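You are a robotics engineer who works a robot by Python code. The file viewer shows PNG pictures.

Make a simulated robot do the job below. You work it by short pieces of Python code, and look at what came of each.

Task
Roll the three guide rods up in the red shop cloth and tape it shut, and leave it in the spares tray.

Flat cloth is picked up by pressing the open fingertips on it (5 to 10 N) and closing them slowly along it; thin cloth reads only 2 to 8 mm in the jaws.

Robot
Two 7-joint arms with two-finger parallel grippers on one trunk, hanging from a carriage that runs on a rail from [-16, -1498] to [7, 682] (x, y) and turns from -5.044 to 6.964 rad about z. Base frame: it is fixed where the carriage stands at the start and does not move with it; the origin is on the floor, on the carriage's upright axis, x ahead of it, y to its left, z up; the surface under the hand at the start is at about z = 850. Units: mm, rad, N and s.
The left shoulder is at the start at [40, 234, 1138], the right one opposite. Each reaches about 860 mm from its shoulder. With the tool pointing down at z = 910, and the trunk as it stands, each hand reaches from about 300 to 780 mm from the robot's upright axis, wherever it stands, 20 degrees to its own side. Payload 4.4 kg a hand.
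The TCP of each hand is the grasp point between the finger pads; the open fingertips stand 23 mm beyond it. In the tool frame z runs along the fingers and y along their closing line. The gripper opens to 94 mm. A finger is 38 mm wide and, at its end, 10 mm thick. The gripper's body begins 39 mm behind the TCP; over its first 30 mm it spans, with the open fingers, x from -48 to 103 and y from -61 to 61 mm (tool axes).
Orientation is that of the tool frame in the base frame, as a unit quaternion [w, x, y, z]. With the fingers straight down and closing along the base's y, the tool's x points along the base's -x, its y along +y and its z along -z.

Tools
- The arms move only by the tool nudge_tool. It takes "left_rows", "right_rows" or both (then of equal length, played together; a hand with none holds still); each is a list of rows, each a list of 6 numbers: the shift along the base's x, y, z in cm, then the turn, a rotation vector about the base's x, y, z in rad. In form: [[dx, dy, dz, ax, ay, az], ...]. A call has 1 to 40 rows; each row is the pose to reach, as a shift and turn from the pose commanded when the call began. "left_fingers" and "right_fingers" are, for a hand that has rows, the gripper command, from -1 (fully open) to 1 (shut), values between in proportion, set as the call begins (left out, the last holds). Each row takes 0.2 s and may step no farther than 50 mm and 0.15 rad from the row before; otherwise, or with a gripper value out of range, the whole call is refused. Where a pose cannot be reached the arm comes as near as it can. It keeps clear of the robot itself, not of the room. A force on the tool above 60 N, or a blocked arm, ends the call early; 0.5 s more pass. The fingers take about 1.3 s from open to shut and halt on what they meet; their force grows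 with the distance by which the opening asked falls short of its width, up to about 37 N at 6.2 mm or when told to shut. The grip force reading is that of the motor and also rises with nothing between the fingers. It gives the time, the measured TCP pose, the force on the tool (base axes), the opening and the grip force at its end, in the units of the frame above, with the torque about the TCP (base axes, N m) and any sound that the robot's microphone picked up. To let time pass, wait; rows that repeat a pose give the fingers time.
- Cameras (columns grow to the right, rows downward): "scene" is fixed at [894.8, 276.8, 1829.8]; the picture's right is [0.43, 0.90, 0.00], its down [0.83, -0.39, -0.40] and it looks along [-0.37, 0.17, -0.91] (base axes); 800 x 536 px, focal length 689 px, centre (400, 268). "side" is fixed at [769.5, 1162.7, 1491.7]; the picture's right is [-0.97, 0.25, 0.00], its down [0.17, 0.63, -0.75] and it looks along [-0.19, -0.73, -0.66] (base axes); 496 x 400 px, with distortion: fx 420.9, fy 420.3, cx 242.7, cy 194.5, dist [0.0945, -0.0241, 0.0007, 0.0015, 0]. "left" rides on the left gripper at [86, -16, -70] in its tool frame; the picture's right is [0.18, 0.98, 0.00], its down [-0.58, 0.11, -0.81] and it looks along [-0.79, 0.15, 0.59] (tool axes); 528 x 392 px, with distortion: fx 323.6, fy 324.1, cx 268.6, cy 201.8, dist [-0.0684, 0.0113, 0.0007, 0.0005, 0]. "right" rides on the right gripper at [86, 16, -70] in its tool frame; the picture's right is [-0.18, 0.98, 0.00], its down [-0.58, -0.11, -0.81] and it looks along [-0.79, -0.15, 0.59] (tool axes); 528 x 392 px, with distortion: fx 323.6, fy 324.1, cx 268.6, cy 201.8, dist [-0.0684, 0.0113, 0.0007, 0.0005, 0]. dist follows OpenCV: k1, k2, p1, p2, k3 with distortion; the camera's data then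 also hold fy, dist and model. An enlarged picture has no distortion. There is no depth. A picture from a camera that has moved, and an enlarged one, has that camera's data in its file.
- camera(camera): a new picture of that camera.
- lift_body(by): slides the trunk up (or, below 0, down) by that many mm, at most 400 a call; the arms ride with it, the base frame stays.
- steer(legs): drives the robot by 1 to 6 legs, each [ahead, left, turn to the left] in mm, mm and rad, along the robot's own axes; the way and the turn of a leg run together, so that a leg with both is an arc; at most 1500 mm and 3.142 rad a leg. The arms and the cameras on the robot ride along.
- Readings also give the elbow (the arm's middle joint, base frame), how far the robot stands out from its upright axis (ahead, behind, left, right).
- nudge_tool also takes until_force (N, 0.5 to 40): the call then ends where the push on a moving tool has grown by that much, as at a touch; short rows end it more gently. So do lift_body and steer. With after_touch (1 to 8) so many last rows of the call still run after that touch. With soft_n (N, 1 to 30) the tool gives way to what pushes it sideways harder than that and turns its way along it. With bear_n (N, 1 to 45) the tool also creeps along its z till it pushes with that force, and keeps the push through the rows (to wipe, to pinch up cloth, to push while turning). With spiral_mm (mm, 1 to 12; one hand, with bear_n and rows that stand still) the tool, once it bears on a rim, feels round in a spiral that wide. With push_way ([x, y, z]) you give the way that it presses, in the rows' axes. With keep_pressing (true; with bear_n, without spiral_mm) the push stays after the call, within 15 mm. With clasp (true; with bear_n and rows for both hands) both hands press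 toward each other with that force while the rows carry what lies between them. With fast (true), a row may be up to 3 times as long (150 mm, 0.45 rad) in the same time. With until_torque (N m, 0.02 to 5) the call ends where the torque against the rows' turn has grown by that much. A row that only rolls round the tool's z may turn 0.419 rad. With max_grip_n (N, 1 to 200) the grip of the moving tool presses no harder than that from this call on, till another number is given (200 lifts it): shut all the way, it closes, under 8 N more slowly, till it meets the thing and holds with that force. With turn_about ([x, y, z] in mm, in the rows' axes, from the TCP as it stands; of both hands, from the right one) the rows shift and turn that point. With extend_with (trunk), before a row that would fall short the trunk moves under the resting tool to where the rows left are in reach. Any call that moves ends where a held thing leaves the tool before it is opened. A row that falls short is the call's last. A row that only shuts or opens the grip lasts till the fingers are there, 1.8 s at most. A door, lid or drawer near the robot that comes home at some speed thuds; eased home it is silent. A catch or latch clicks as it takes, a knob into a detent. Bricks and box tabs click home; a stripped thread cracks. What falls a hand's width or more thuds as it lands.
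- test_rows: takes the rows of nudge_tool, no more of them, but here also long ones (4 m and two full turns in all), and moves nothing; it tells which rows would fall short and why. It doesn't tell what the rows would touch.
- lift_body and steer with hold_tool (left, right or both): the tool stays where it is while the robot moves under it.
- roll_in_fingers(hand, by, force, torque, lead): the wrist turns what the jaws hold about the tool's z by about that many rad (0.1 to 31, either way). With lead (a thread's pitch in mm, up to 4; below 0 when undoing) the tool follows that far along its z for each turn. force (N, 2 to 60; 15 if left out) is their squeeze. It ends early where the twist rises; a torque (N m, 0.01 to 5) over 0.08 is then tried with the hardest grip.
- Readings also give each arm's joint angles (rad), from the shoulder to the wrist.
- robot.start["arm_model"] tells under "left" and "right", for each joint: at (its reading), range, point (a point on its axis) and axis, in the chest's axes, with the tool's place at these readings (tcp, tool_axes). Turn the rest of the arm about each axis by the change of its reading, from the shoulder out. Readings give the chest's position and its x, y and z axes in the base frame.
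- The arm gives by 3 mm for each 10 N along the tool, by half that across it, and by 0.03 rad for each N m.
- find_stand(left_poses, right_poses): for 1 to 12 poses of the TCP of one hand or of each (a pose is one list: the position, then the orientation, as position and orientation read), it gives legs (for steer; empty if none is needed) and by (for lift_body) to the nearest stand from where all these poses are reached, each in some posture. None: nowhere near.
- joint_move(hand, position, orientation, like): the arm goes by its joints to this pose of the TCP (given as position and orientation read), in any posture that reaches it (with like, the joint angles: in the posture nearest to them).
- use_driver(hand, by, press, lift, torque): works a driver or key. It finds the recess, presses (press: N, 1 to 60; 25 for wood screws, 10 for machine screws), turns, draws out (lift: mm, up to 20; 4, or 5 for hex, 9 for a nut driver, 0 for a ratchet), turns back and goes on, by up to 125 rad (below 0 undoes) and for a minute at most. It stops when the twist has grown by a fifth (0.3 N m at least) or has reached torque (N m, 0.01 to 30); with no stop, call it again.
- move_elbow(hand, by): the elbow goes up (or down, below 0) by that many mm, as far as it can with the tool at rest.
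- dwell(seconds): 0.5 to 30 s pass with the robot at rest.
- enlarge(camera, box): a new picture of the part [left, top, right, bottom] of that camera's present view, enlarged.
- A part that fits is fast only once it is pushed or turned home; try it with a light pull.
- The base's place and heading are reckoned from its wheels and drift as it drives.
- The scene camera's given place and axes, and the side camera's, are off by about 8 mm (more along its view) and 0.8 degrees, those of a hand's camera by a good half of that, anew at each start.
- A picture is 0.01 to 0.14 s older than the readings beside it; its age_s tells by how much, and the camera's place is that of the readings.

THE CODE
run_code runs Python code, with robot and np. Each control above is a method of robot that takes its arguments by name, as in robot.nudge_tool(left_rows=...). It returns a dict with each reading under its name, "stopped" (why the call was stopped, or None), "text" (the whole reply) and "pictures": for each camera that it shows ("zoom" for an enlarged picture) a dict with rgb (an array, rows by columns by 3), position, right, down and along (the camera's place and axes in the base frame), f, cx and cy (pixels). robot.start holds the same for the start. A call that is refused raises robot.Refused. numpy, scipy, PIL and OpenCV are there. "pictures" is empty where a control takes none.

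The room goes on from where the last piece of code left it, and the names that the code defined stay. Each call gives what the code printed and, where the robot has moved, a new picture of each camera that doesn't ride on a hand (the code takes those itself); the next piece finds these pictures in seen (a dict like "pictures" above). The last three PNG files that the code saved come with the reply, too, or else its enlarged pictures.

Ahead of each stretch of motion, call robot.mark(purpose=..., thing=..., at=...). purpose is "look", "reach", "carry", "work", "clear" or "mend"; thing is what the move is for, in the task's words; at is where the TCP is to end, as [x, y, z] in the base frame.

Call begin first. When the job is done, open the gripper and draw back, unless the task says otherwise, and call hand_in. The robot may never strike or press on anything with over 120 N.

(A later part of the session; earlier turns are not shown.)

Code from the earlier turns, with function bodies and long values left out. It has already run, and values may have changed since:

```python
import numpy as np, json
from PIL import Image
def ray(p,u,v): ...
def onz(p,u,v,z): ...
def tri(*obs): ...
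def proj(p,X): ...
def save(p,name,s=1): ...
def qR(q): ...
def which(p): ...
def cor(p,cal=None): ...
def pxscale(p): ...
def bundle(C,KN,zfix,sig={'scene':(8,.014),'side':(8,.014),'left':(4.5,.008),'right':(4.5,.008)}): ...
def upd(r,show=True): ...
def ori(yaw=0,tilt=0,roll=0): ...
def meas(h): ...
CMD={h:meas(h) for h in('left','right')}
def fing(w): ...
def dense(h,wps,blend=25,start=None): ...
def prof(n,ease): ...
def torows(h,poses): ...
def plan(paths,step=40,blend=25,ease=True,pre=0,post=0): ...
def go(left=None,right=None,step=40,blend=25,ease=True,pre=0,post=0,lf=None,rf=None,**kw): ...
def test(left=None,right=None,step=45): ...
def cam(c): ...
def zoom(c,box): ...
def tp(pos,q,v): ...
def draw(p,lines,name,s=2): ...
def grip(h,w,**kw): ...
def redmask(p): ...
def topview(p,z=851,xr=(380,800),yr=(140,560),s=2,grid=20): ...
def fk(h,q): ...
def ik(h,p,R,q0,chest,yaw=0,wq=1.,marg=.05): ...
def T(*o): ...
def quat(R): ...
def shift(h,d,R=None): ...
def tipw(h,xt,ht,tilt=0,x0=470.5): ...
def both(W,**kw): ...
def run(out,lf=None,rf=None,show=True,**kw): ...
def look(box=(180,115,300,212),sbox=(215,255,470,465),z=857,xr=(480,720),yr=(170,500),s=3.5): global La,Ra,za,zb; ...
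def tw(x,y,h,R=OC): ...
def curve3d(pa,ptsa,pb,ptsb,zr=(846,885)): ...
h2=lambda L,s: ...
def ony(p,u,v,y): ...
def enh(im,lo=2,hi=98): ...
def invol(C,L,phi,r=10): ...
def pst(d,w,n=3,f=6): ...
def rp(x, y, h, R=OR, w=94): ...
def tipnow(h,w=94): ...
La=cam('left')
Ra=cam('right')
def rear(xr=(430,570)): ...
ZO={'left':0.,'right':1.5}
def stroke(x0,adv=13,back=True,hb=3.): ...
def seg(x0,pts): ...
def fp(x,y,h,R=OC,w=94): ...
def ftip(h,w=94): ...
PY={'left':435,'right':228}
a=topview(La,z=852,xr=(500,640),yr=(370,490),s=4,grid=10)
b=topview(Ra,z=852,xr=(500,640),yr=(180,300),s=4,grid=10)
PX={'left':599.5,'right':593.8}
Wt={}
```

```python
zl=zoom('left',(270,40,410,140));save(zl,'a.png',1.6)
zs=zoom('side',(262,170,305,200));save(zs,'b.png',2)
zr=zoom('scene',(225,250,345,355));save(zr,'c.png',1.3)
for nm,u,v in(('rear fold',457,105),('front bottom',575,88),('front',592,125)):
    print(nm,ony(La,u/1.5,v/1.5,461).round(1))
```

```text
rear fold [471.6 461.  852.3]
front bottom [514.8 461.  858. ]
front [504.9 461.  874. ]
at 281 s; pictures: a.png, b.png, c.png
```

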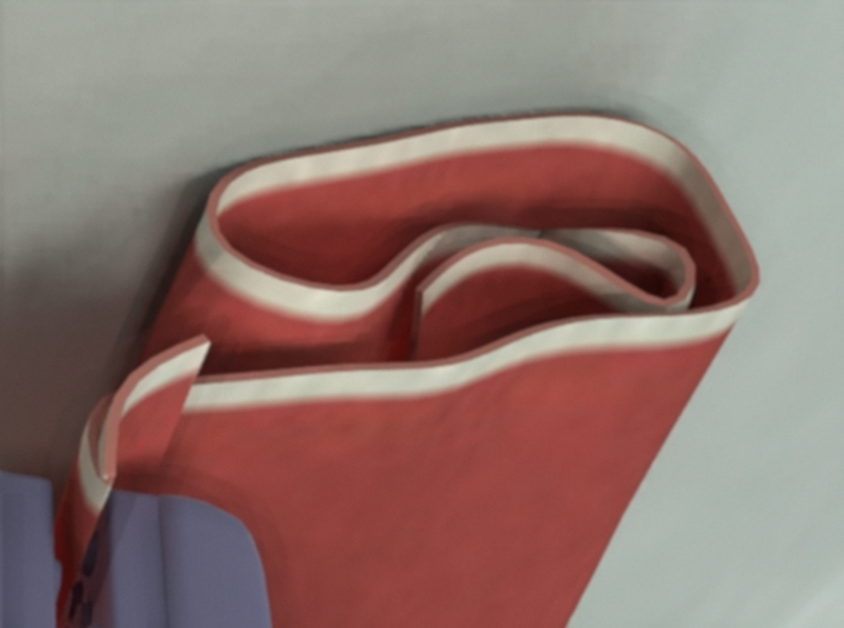

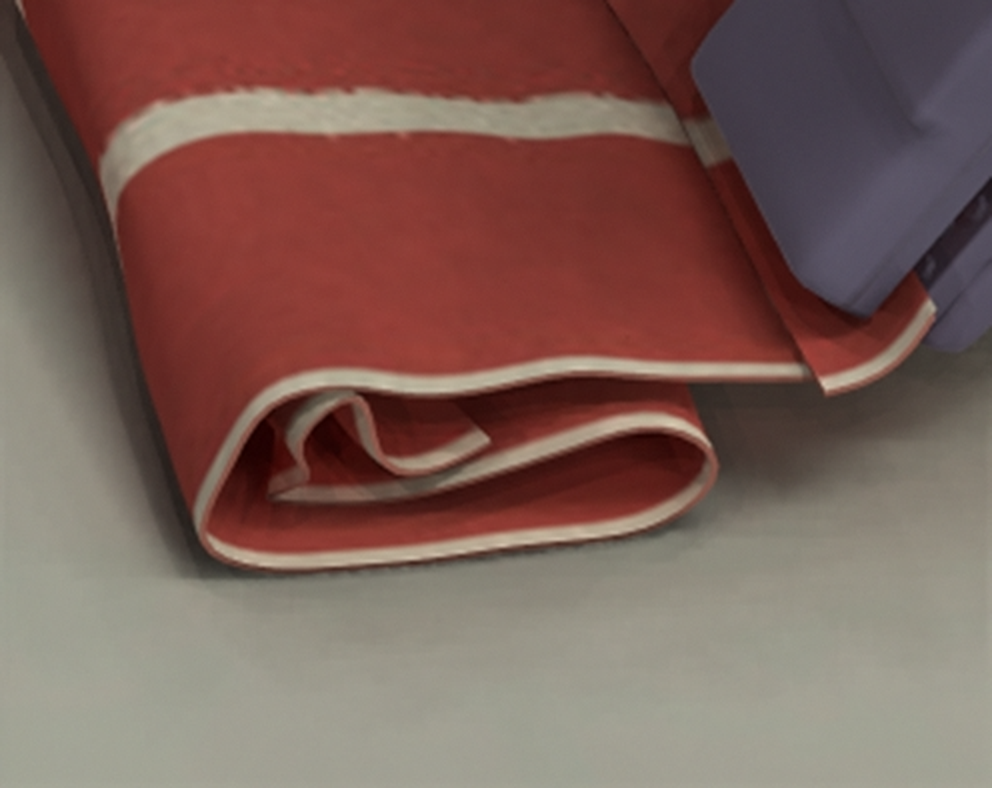

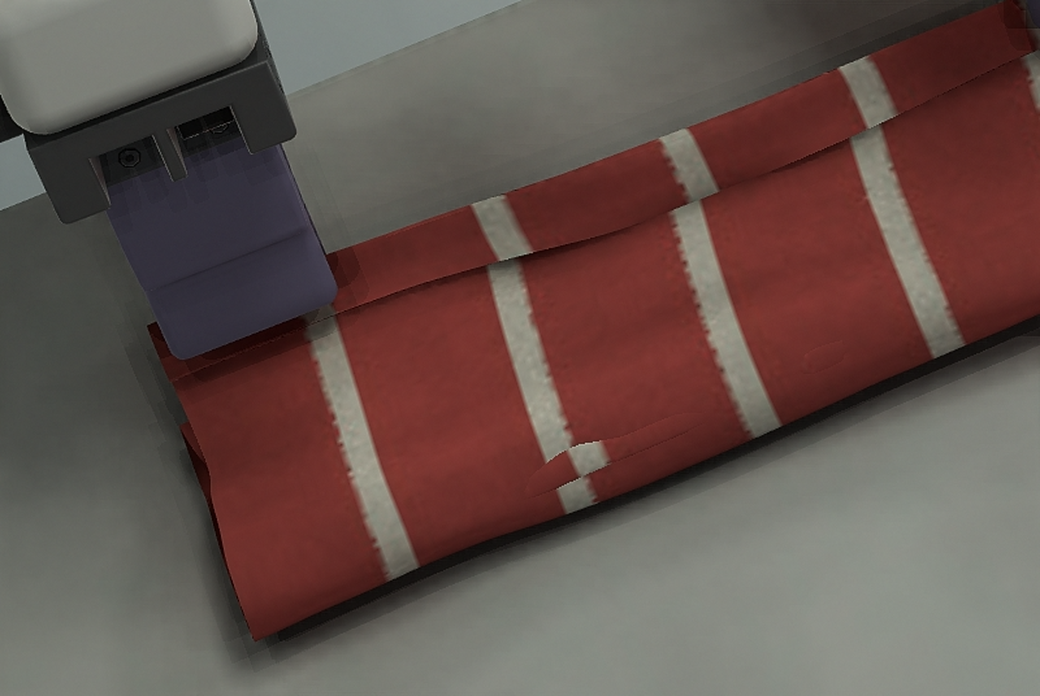

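```python
R35=ori(-2,-35)
robot.mark(purpose='clear',thing='red shop cloth: lay the tail end down behind the roll and let go',at=[425.,440.,905.])
r=go(left=[tw(452,440.4,15.5,R35)],right=[tw(444,233.4,16,R35)],step=4,post=1,lf=12,rf=12)
r=go(left=[tw(441,440.4,22,R35),tw(440,432,50,ori(-2,-28))],right=[tw(433,233.4,22.5,R35),tw(432,236,51,ori(-2,-28))],step=14,blend=8)
look(box=(225,115,325,200),sbox=(170,200,430,410),xr=(390,600))
```

```text
t 281.4 stopped: None
   left [436.9, 443.4, 880.1] cmd [438.8 440.9 884.3] F [0.0, -0.8, -0.2] T [-0.01, 0.04, -0.01] open 11.6 g 0.0
   right [429.0, 232.4, 882.0] cmd [430.8 233.9 884.8] F [-0.2, 0.7, -0.1] T [0.07, 0.01, 0.02] open 11.9 g 0.0
t 282.9 stopped: None
   left [427.8, 432.5, 916.6] cmd [429.2 432.4 920.3] F [0.4, 0.4, 1.0] T [0.01, 0.0, -0.03] open 11.6 g 0.1
   right [419.4, 235.4, 919.2] cmd [421.2 236.4 921.3] F [0.1, -1.0, 0.7] T [0.03, -0.02, 0.01] open 11.9 g 0.1
at 283 s; pictures: scene, side, a.png, b.png, c.png
```

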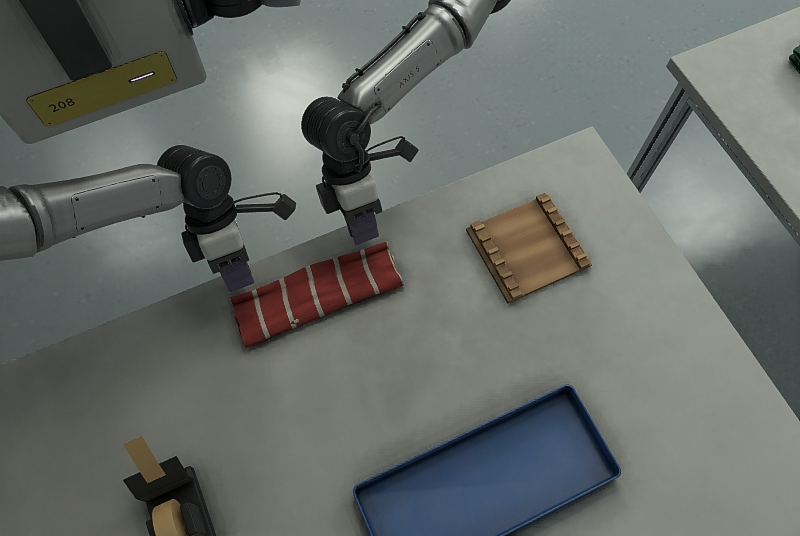

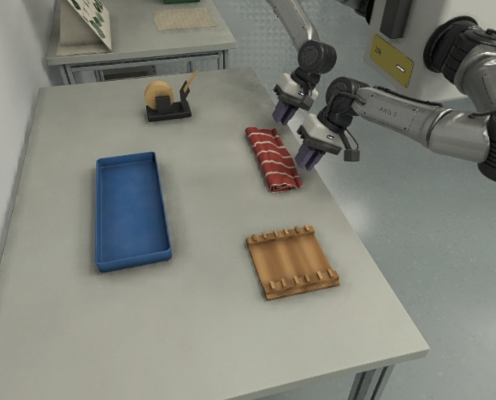

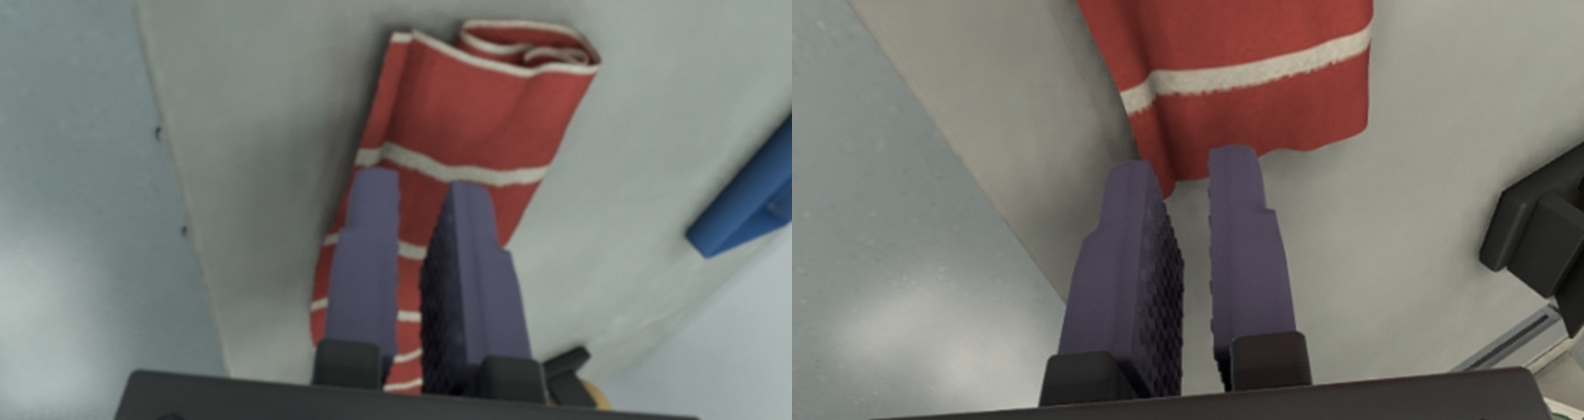

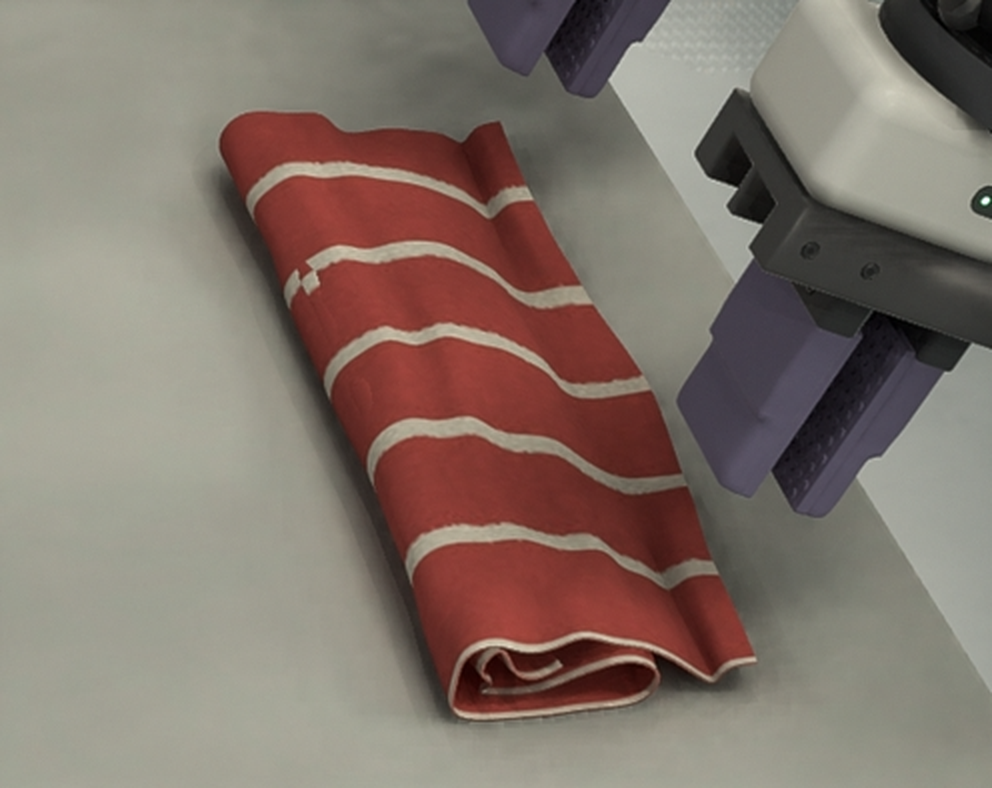

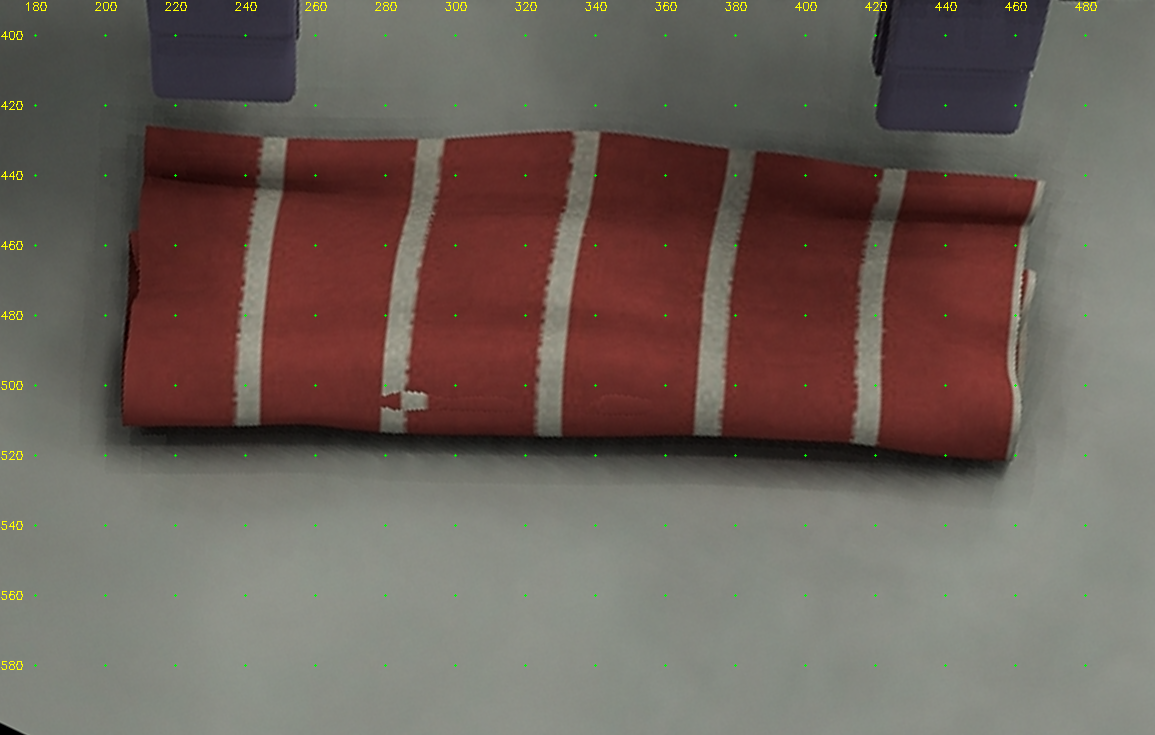

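```python
YY={'left':410,'right':243}
x0={'left':463.5,'right':456.5}
robot.mark(purpose='reach',thing='red shop cloth: rear side of the roll',at=[float(v) for v in rp(x0['left']-4,410,5)[0]])
r=go(**{h:[rp(x0[h]-10,YY[h],42),rp(x0[h]-4,YY[h],26+ZO[h])] for h in YY},step=22,blend=12,lf=94,rf=94,post=1)
print(tipnow('left'),tipnow('right'))
r=go(**{h:[rp(x0[h]-4,YY[h],6.5+ZO[h])] for h in YY},step=5,until_force=4)
print(tipnow('left'),tipnow('right'))
look(box=(235,120,320,200),sbox=(170,200,430,410),xr=(390,600))
```

```text
t 285.3 stopped: None
   left [500.4, 408.6, 901.1] cmd [502.8 408.5 905.3] F [0.4, -0.3, -0.7] T [-0.01, -0.01, 0.0] open 94.1 g 0.0
   right [492.3, 241.7, 903.1] cmd [495.8 241.5 906.8] F [0.0, 0.2, 0.0] T [0.01, 0.0, -0.02] open 93.7 g 0.0
[457.1 410.2  21.8] [449.2 243.4  23.5]
t 286.9 stopped: None
   left [501.2, 409.5, 881.6] cmd [502.8 408.5 885.8] F [-0.8, 0.7, 0.6] T [-0.02, 0.04, 0.0] open 94.1 g 0.1
   right [494.4, 239.4, 885.1] cmd [495.8 241.5 887.3] F [0.0, 0.1, 0.6] T [-0.01, -0.03, -0.01] open 93.7 g 0.0
[457.9 411.1   2.3] [451.3 241.1   5.5]
at 287 s; pictures: scene, side, a.png, b.png, c.png
```

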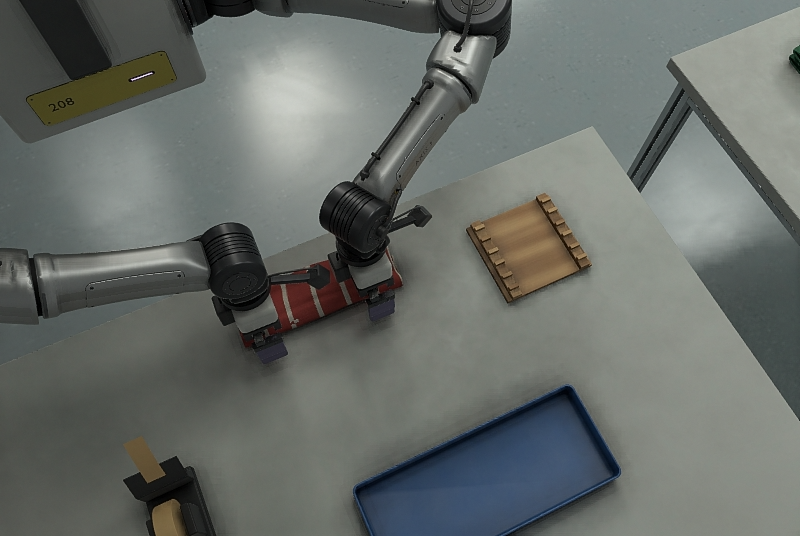

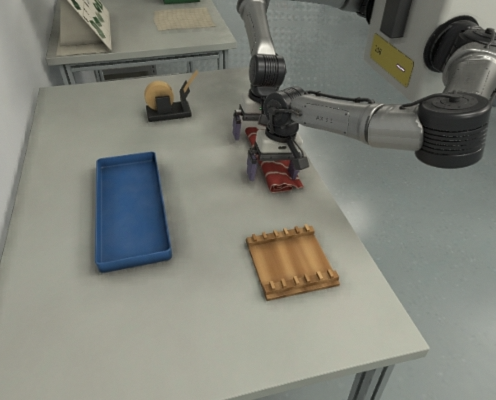

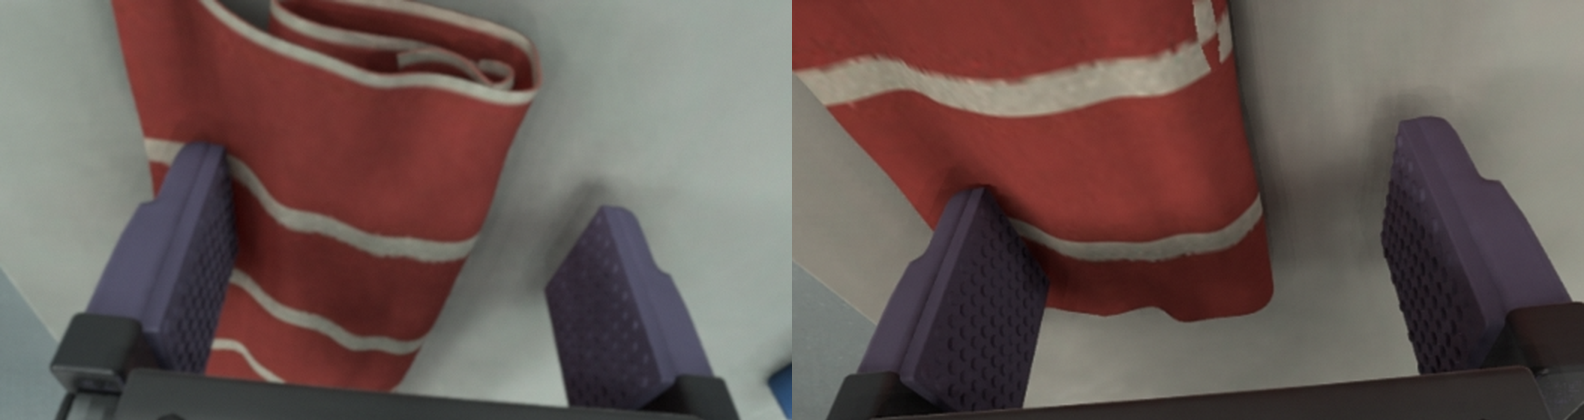

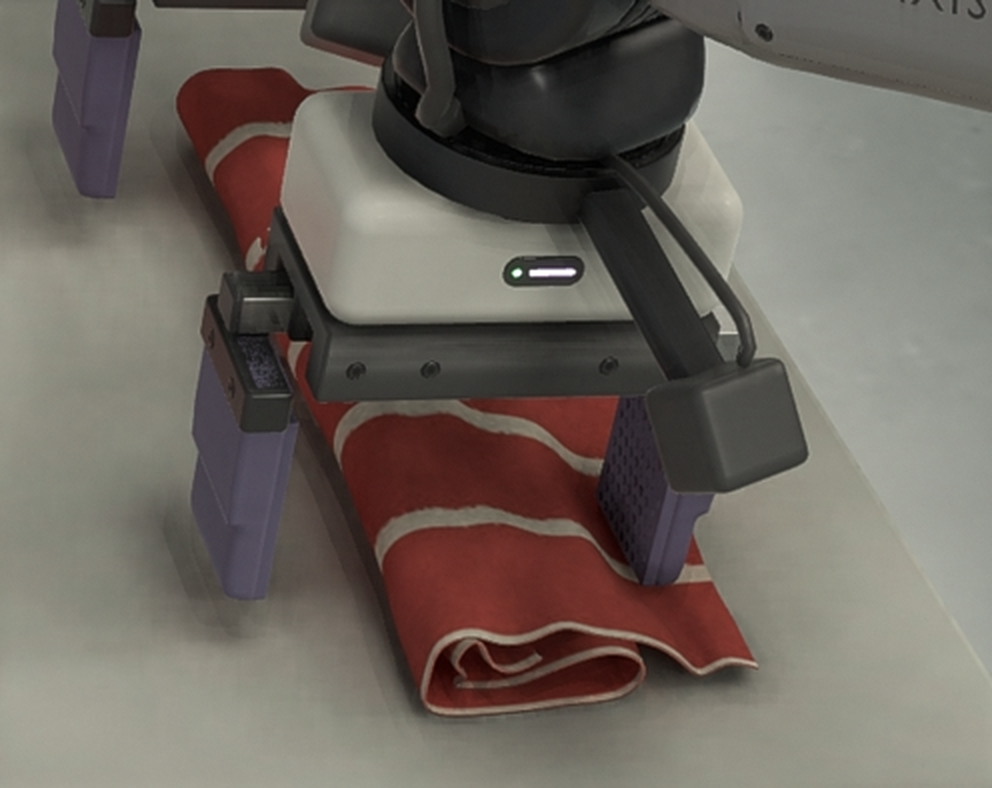

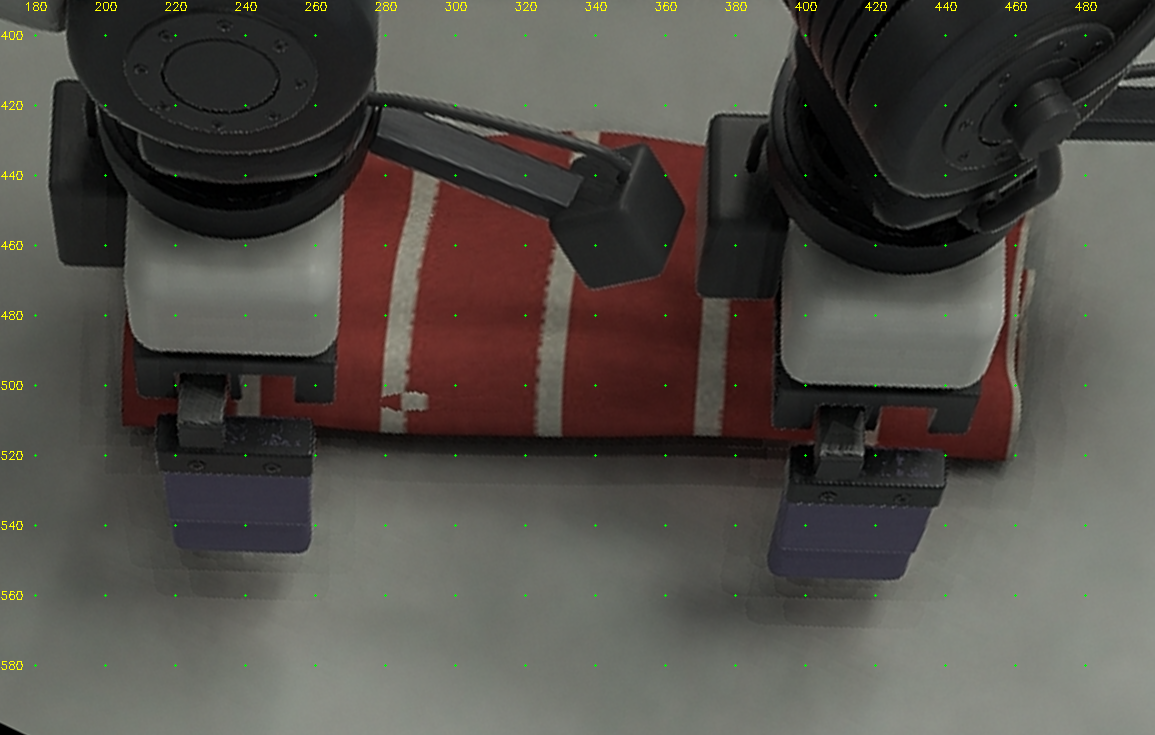

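```python
for h in YY: CMD[h]=(meas(h)[0],CMD[h][1])
x0={'left':465.5,'right':458.5}
robot.mark(purpose='work',thing='red shop cloth: roll the bundle on',at=[float(v) for v in rp(x0['left']+15.5,410,14.8)[0]])
seg(x0,[(-4.5,3.2),(-1.5,3.2),(0.5,3.5),(3.2,5.9),(6.2,8.6),(9,11),(12,13),(15.5,14.5),(15.5,14.5)])
look(box=(235,120,320,200),sbox=(170,200,430,410),xr=(390,600))
```

```text
t 289.2 stopped: None
   left [523.7, 409.3, 894.4] cmd [524.3 408.5 893.8] F [-0.6, -1.0, 0.6] T [0.04, -0.02, 0.0] open 94.1 g 0.0
   right [516.6, 242.4, 895.3] cmd [517.3 241.5 895.3] F [-0.2, -0.3, -0.3] T [0.0, 0.0, 0.03] open 93.6 g 0.0
[480.4 410.9  15.1] [473.4 244.1  15.8]
at 289 s; pictures: scene, side, a.png, b.png, c.png
```

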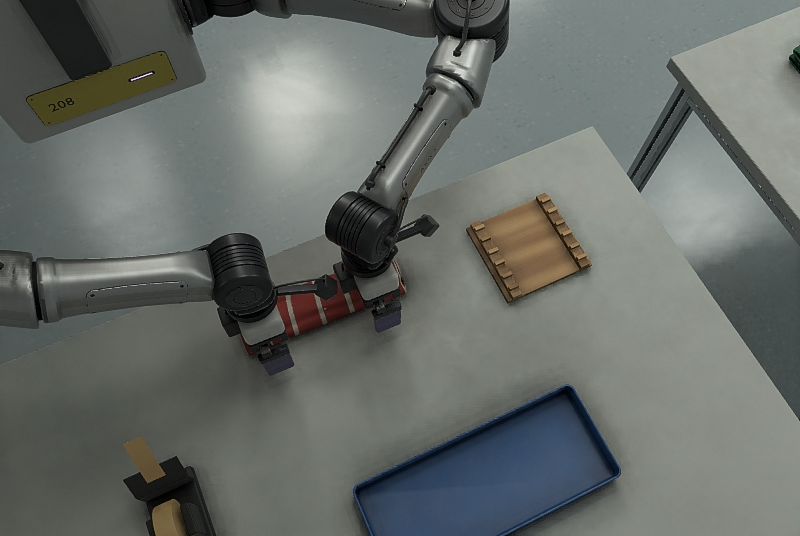

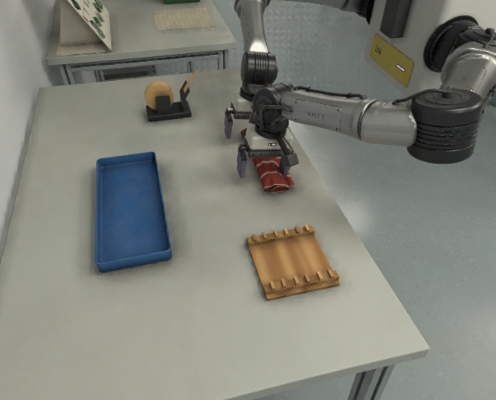

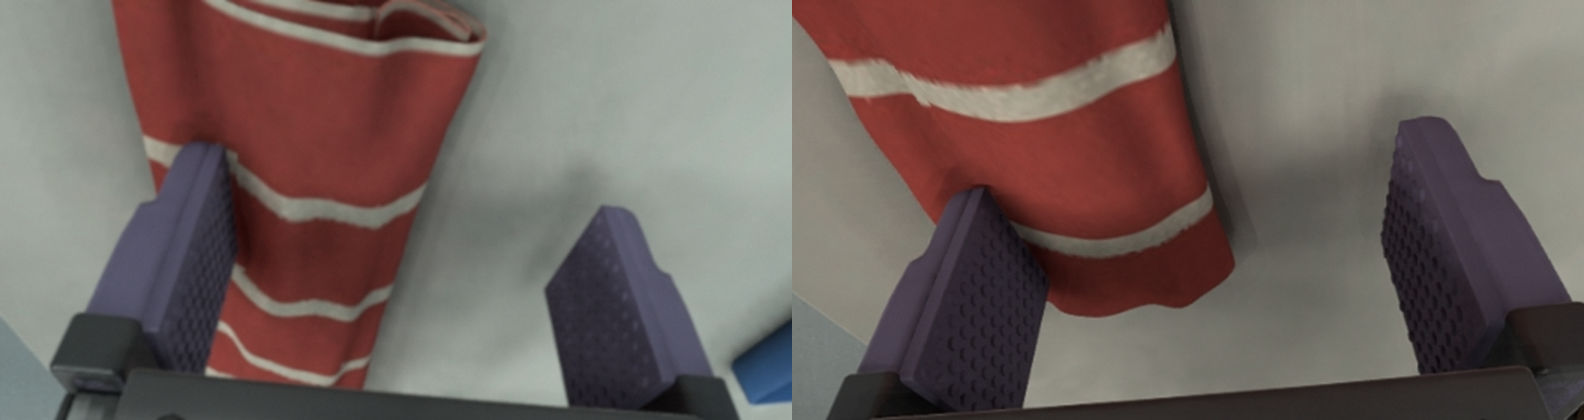

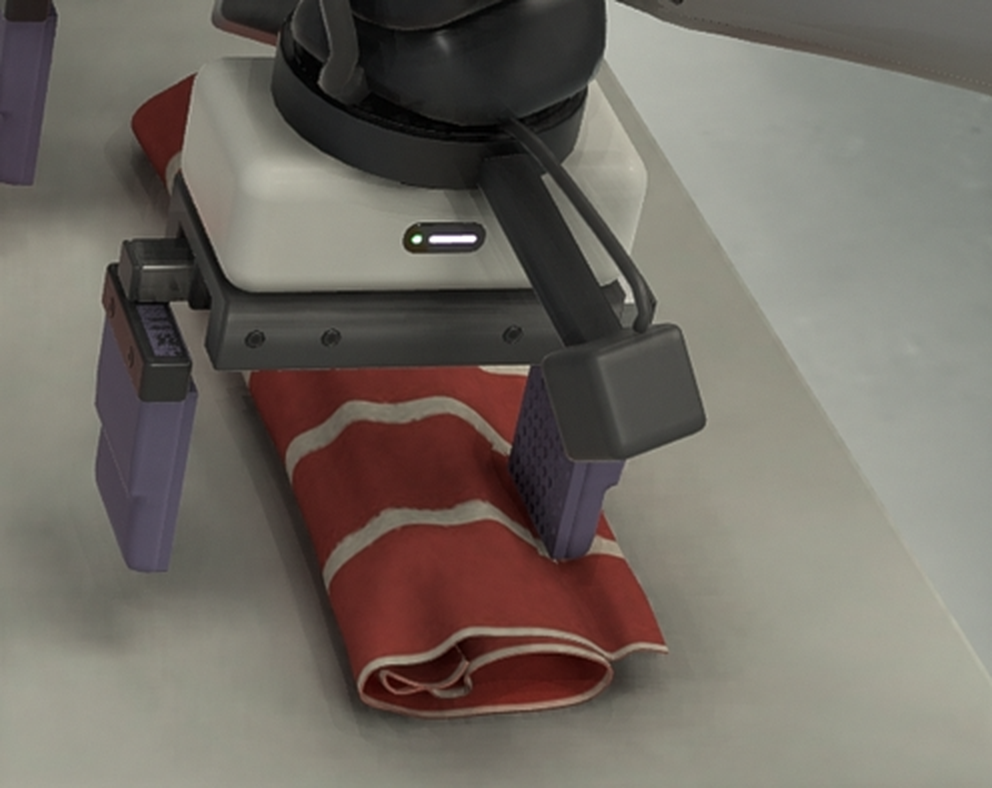

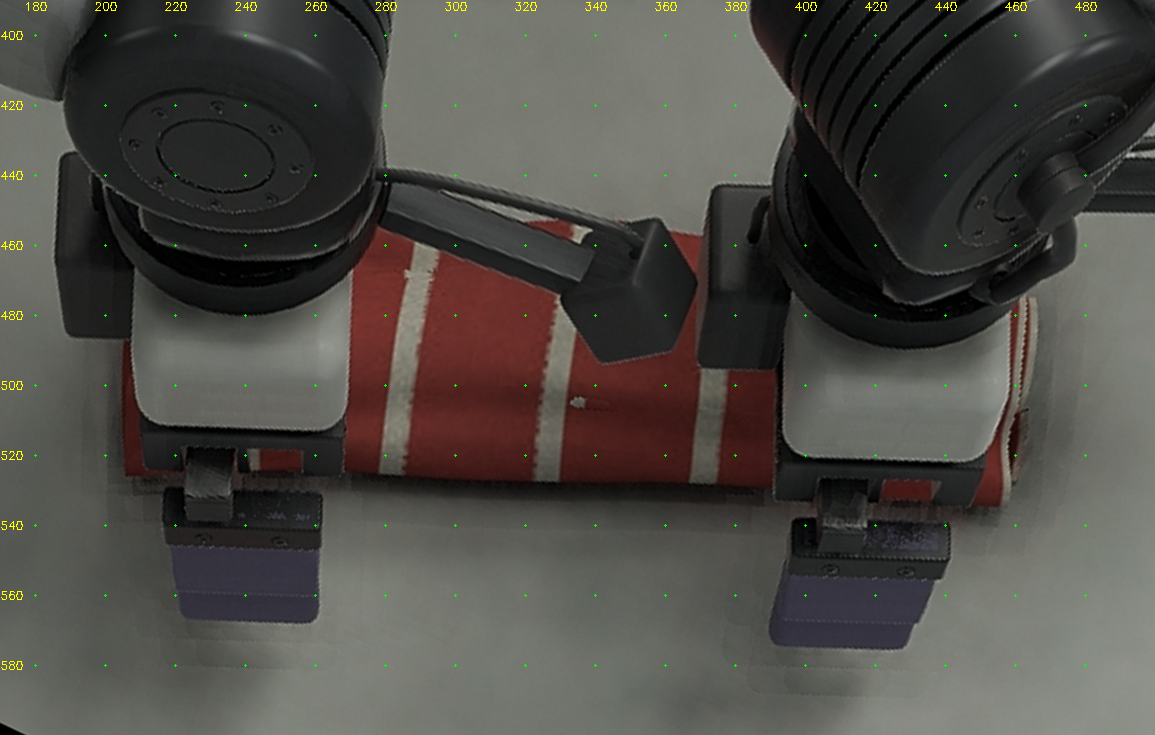

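```python
x0={h:x0[h]+12 for h in x0}
seg(x0,[(-2.5,14),(-4.5,9),(-4.5,5),(-3.5,3.2),(-1.5,3.2),(0.5,3.5),(3.2,5.9),(6.2,8.6),(9,11),(12,13),(15.5,14.5),(15.5,14.5)])
look(box=(235,120,320,200),sbox=(170,200,430,410),xr=(410,600))
```

```text
t 295.9 stopped: None
   left [536.4, 407.6, 894.3] cmd [536.3 408.5 893.8] F [0.6, 0.1, 0.5] T [0.02, -0.04, 0.0] open 94.1 g 0.0
   right [528.9, 242.2, 893.8] cmd [529.3 241.5 895.3] F [-0.2, 0.1, -0.1] T [0.0, 0.02, -0.02] open 93.6 g 0.0
[493.1 409.2  15. ] [485.7 243.9  14.3]
at 296 s; pictures: scene, side, a.png, b.png, c.png
```

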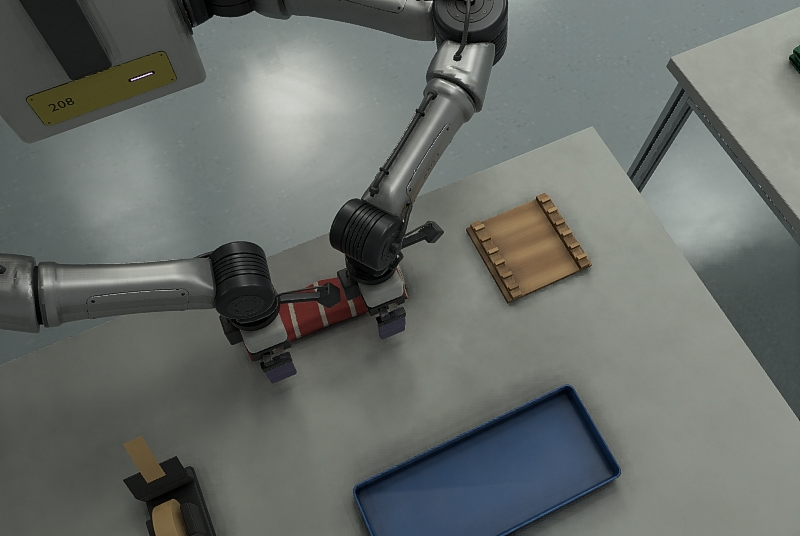

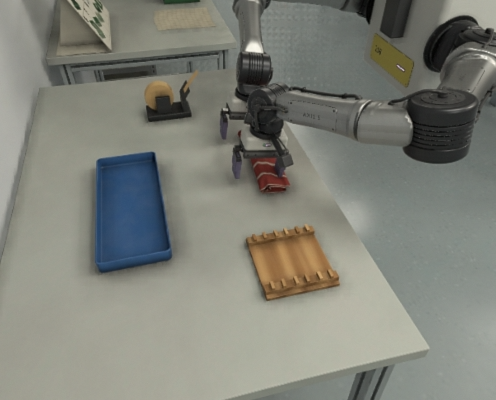

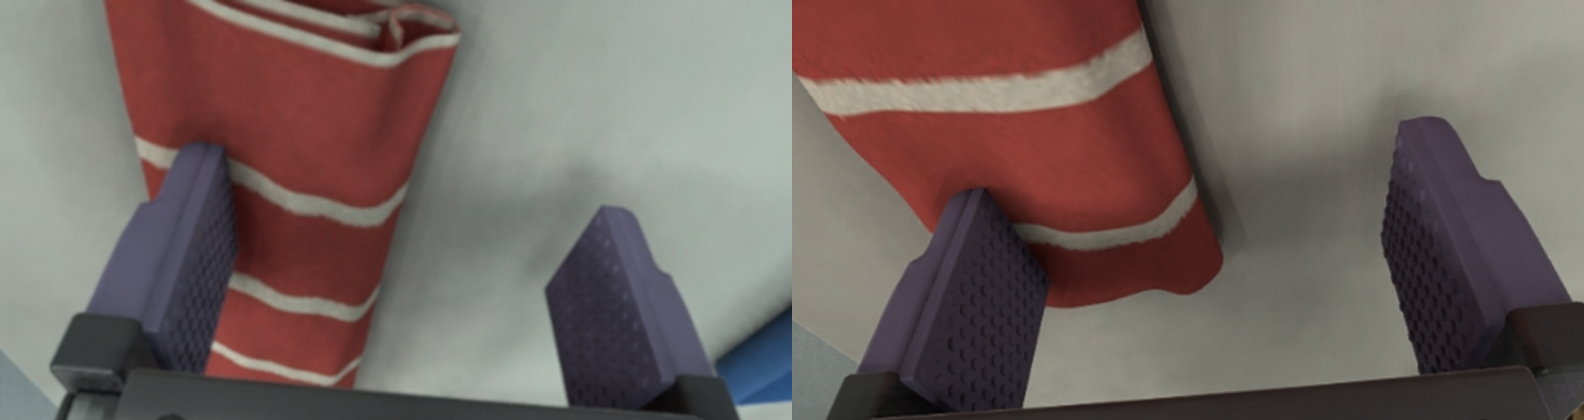

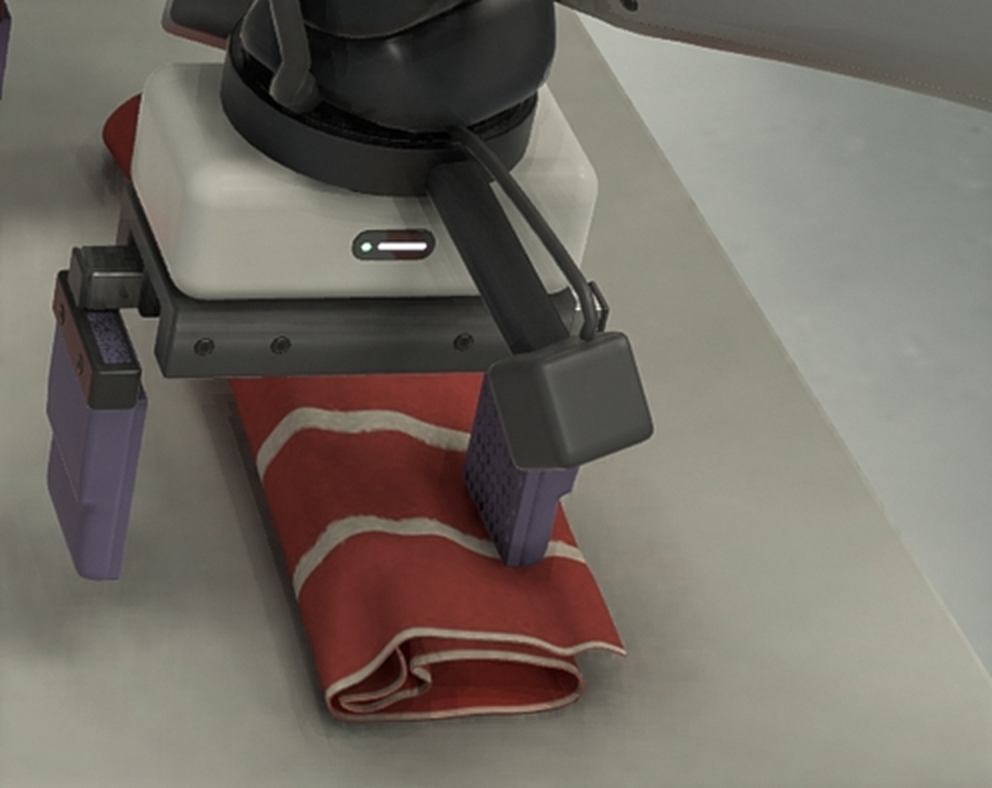

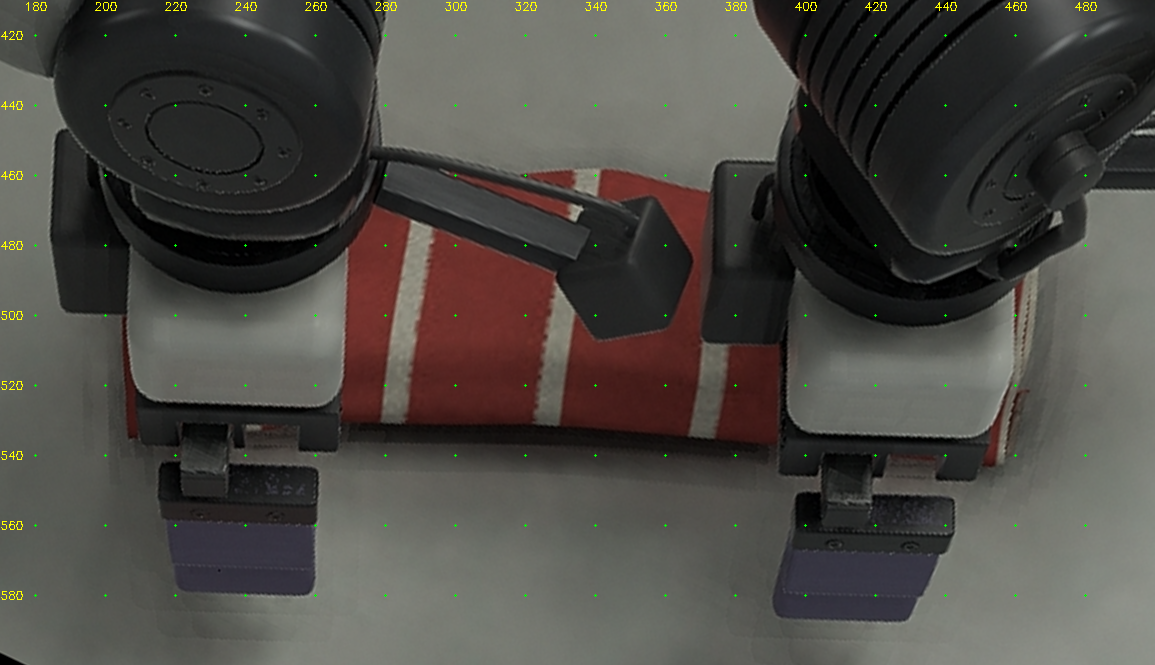

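```python
def section(p,y=461,xr=(440,570),zr=(840,895),s=8,name='a.png'):
    p=cor(p)
    xs=np.arange(xr[0],xr[1],1/s);zs=np.arange(zr[1],zr[0],-1/s)
    X,Z=np.meshgrid(xs,zs);P=np.stack([X,np.full_like(X,y),Z],-1)
    d=P-np.array(p['position']);w=d@np.array(p['along'])
    u=p['cx']+p['f']*(d@np.array(p['right']))/w;v=p['cy']+p['f']*(d@np.array(p['down']))/w
    import cv2
    im=cv2.remap(p['rgb'].astype('uint8'),u.astype('float32'),v.astype('float32'),cv2.INTER_CUBIC)
    for x in range(int(np.ceil(xr[0]/10))*10,xr[1],10):
        for z in range(int(np.ceil(zr[0]/10))*10,zr[1],10):
            cv2.circle(im,(int((x-xr[0])*s),int((zr[1]-z)*s)),1,(0,255,0),-1)
        cv2.putText(im,str(x),(int((x-xr[0])*s)-14,12),0,0.4,(255,255,0),1)
    for z in range(int(np.ceil(zr[0]/10))*10,zr[1],10): cv2.putText(im,str(z),(0,int((zr[1]-z)*s)+4),0,0.4,(255,255,0),1)
    return im
zs=zoom('side',(252,170,295,200))
a=section(zs)
zl=zoom('left',(40,0,340,120))
b=section(zl)
Image.fromarray(np.vstack([a,b])).save('a.png')
a=topview(La,z=862,xr=(440,570),yr=(340,480),s=4,grid=10);b=topview(Ra,z=862,xr=(440,570),yr=(190,320),s=4,grid=10)
Image.fromarray(np.hstack([b,a])).save('b.png')
```

```text
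at 296 s; pictures: a.png, b.png
```

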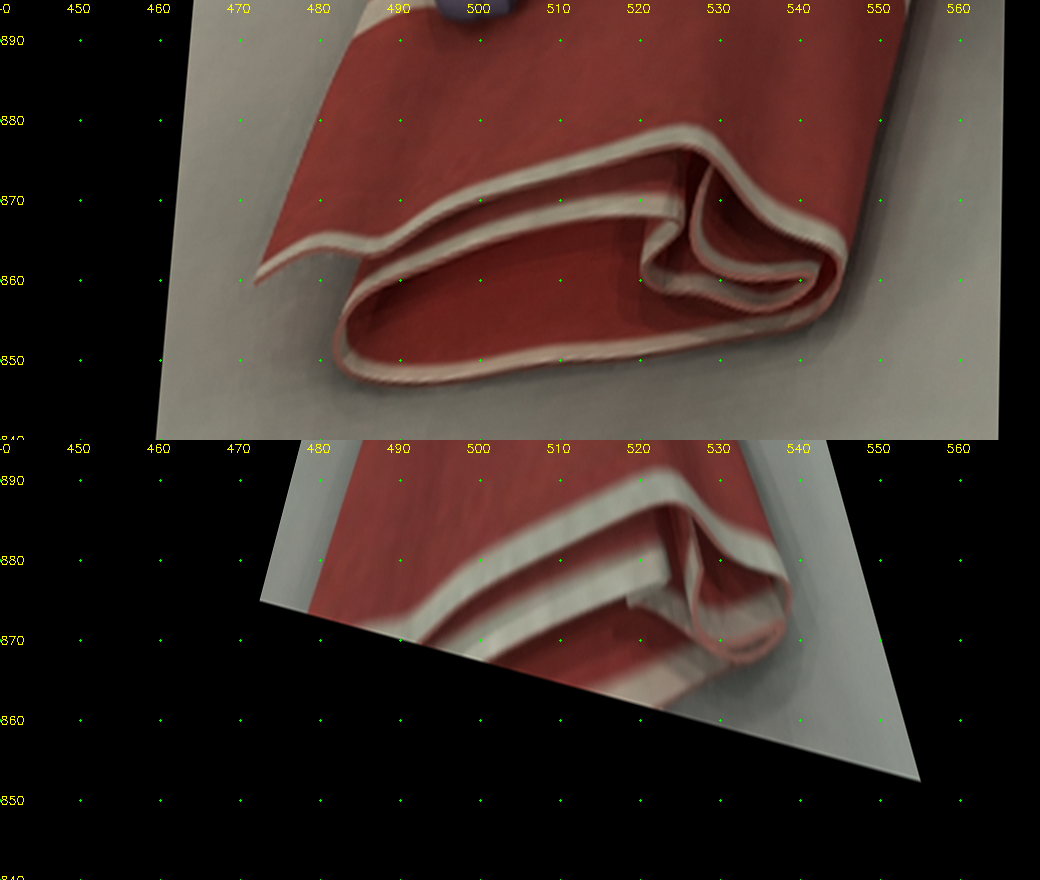

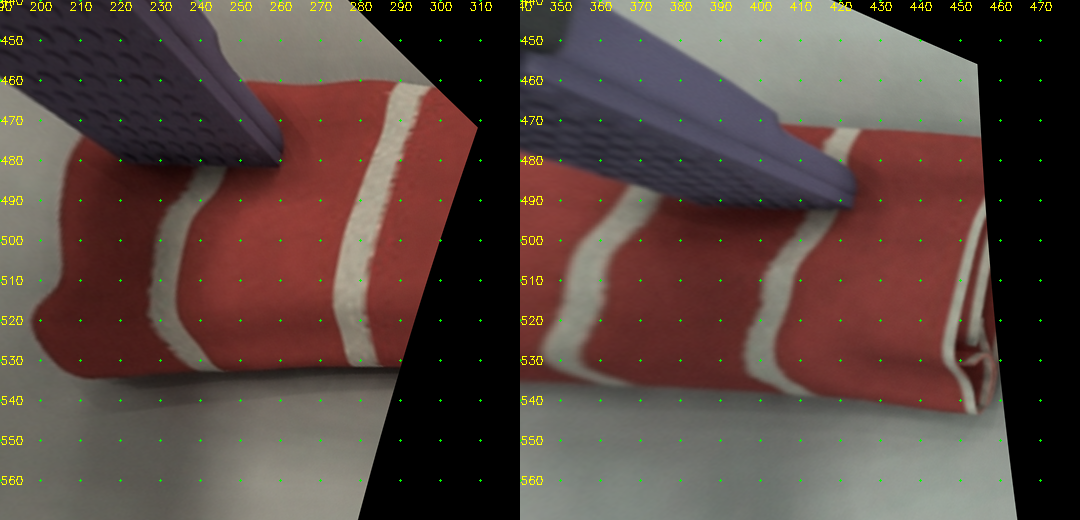

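```python
x0={'left':489.5,'right':482.5}
seg(x0,[(1,18),(-5,19.5),(-9.5,17),(-9.5,17)])
look(box=(235,120,320,200),sbox=(170,200,430,410),xr=(410,600))
zs=zoom('side',(252,170,295,200));Image.fromarray(section(zs)).save('b.png')
```

```text
t 296.9 stopped: None
   left [522.7, 408.8, 896.7] cmd [523.3 408.5 896.3] F [-0.2, 0.3, 0.9] T [-0.02, -0.03, 0.03] open 94.1 g 0.0
   right [515.5, 240.4, 897.6] cmd [516.3 241.5 897.8] F [-1.0, -0.4, -0.2] T [0.01, -0.02, -0.01] open 93.7 g 0.0
[479.4 410.4  17.4] [472.4 242.1  18. ]
at 297 s; pictures: scene, side, a.png, c.png, b.png
```

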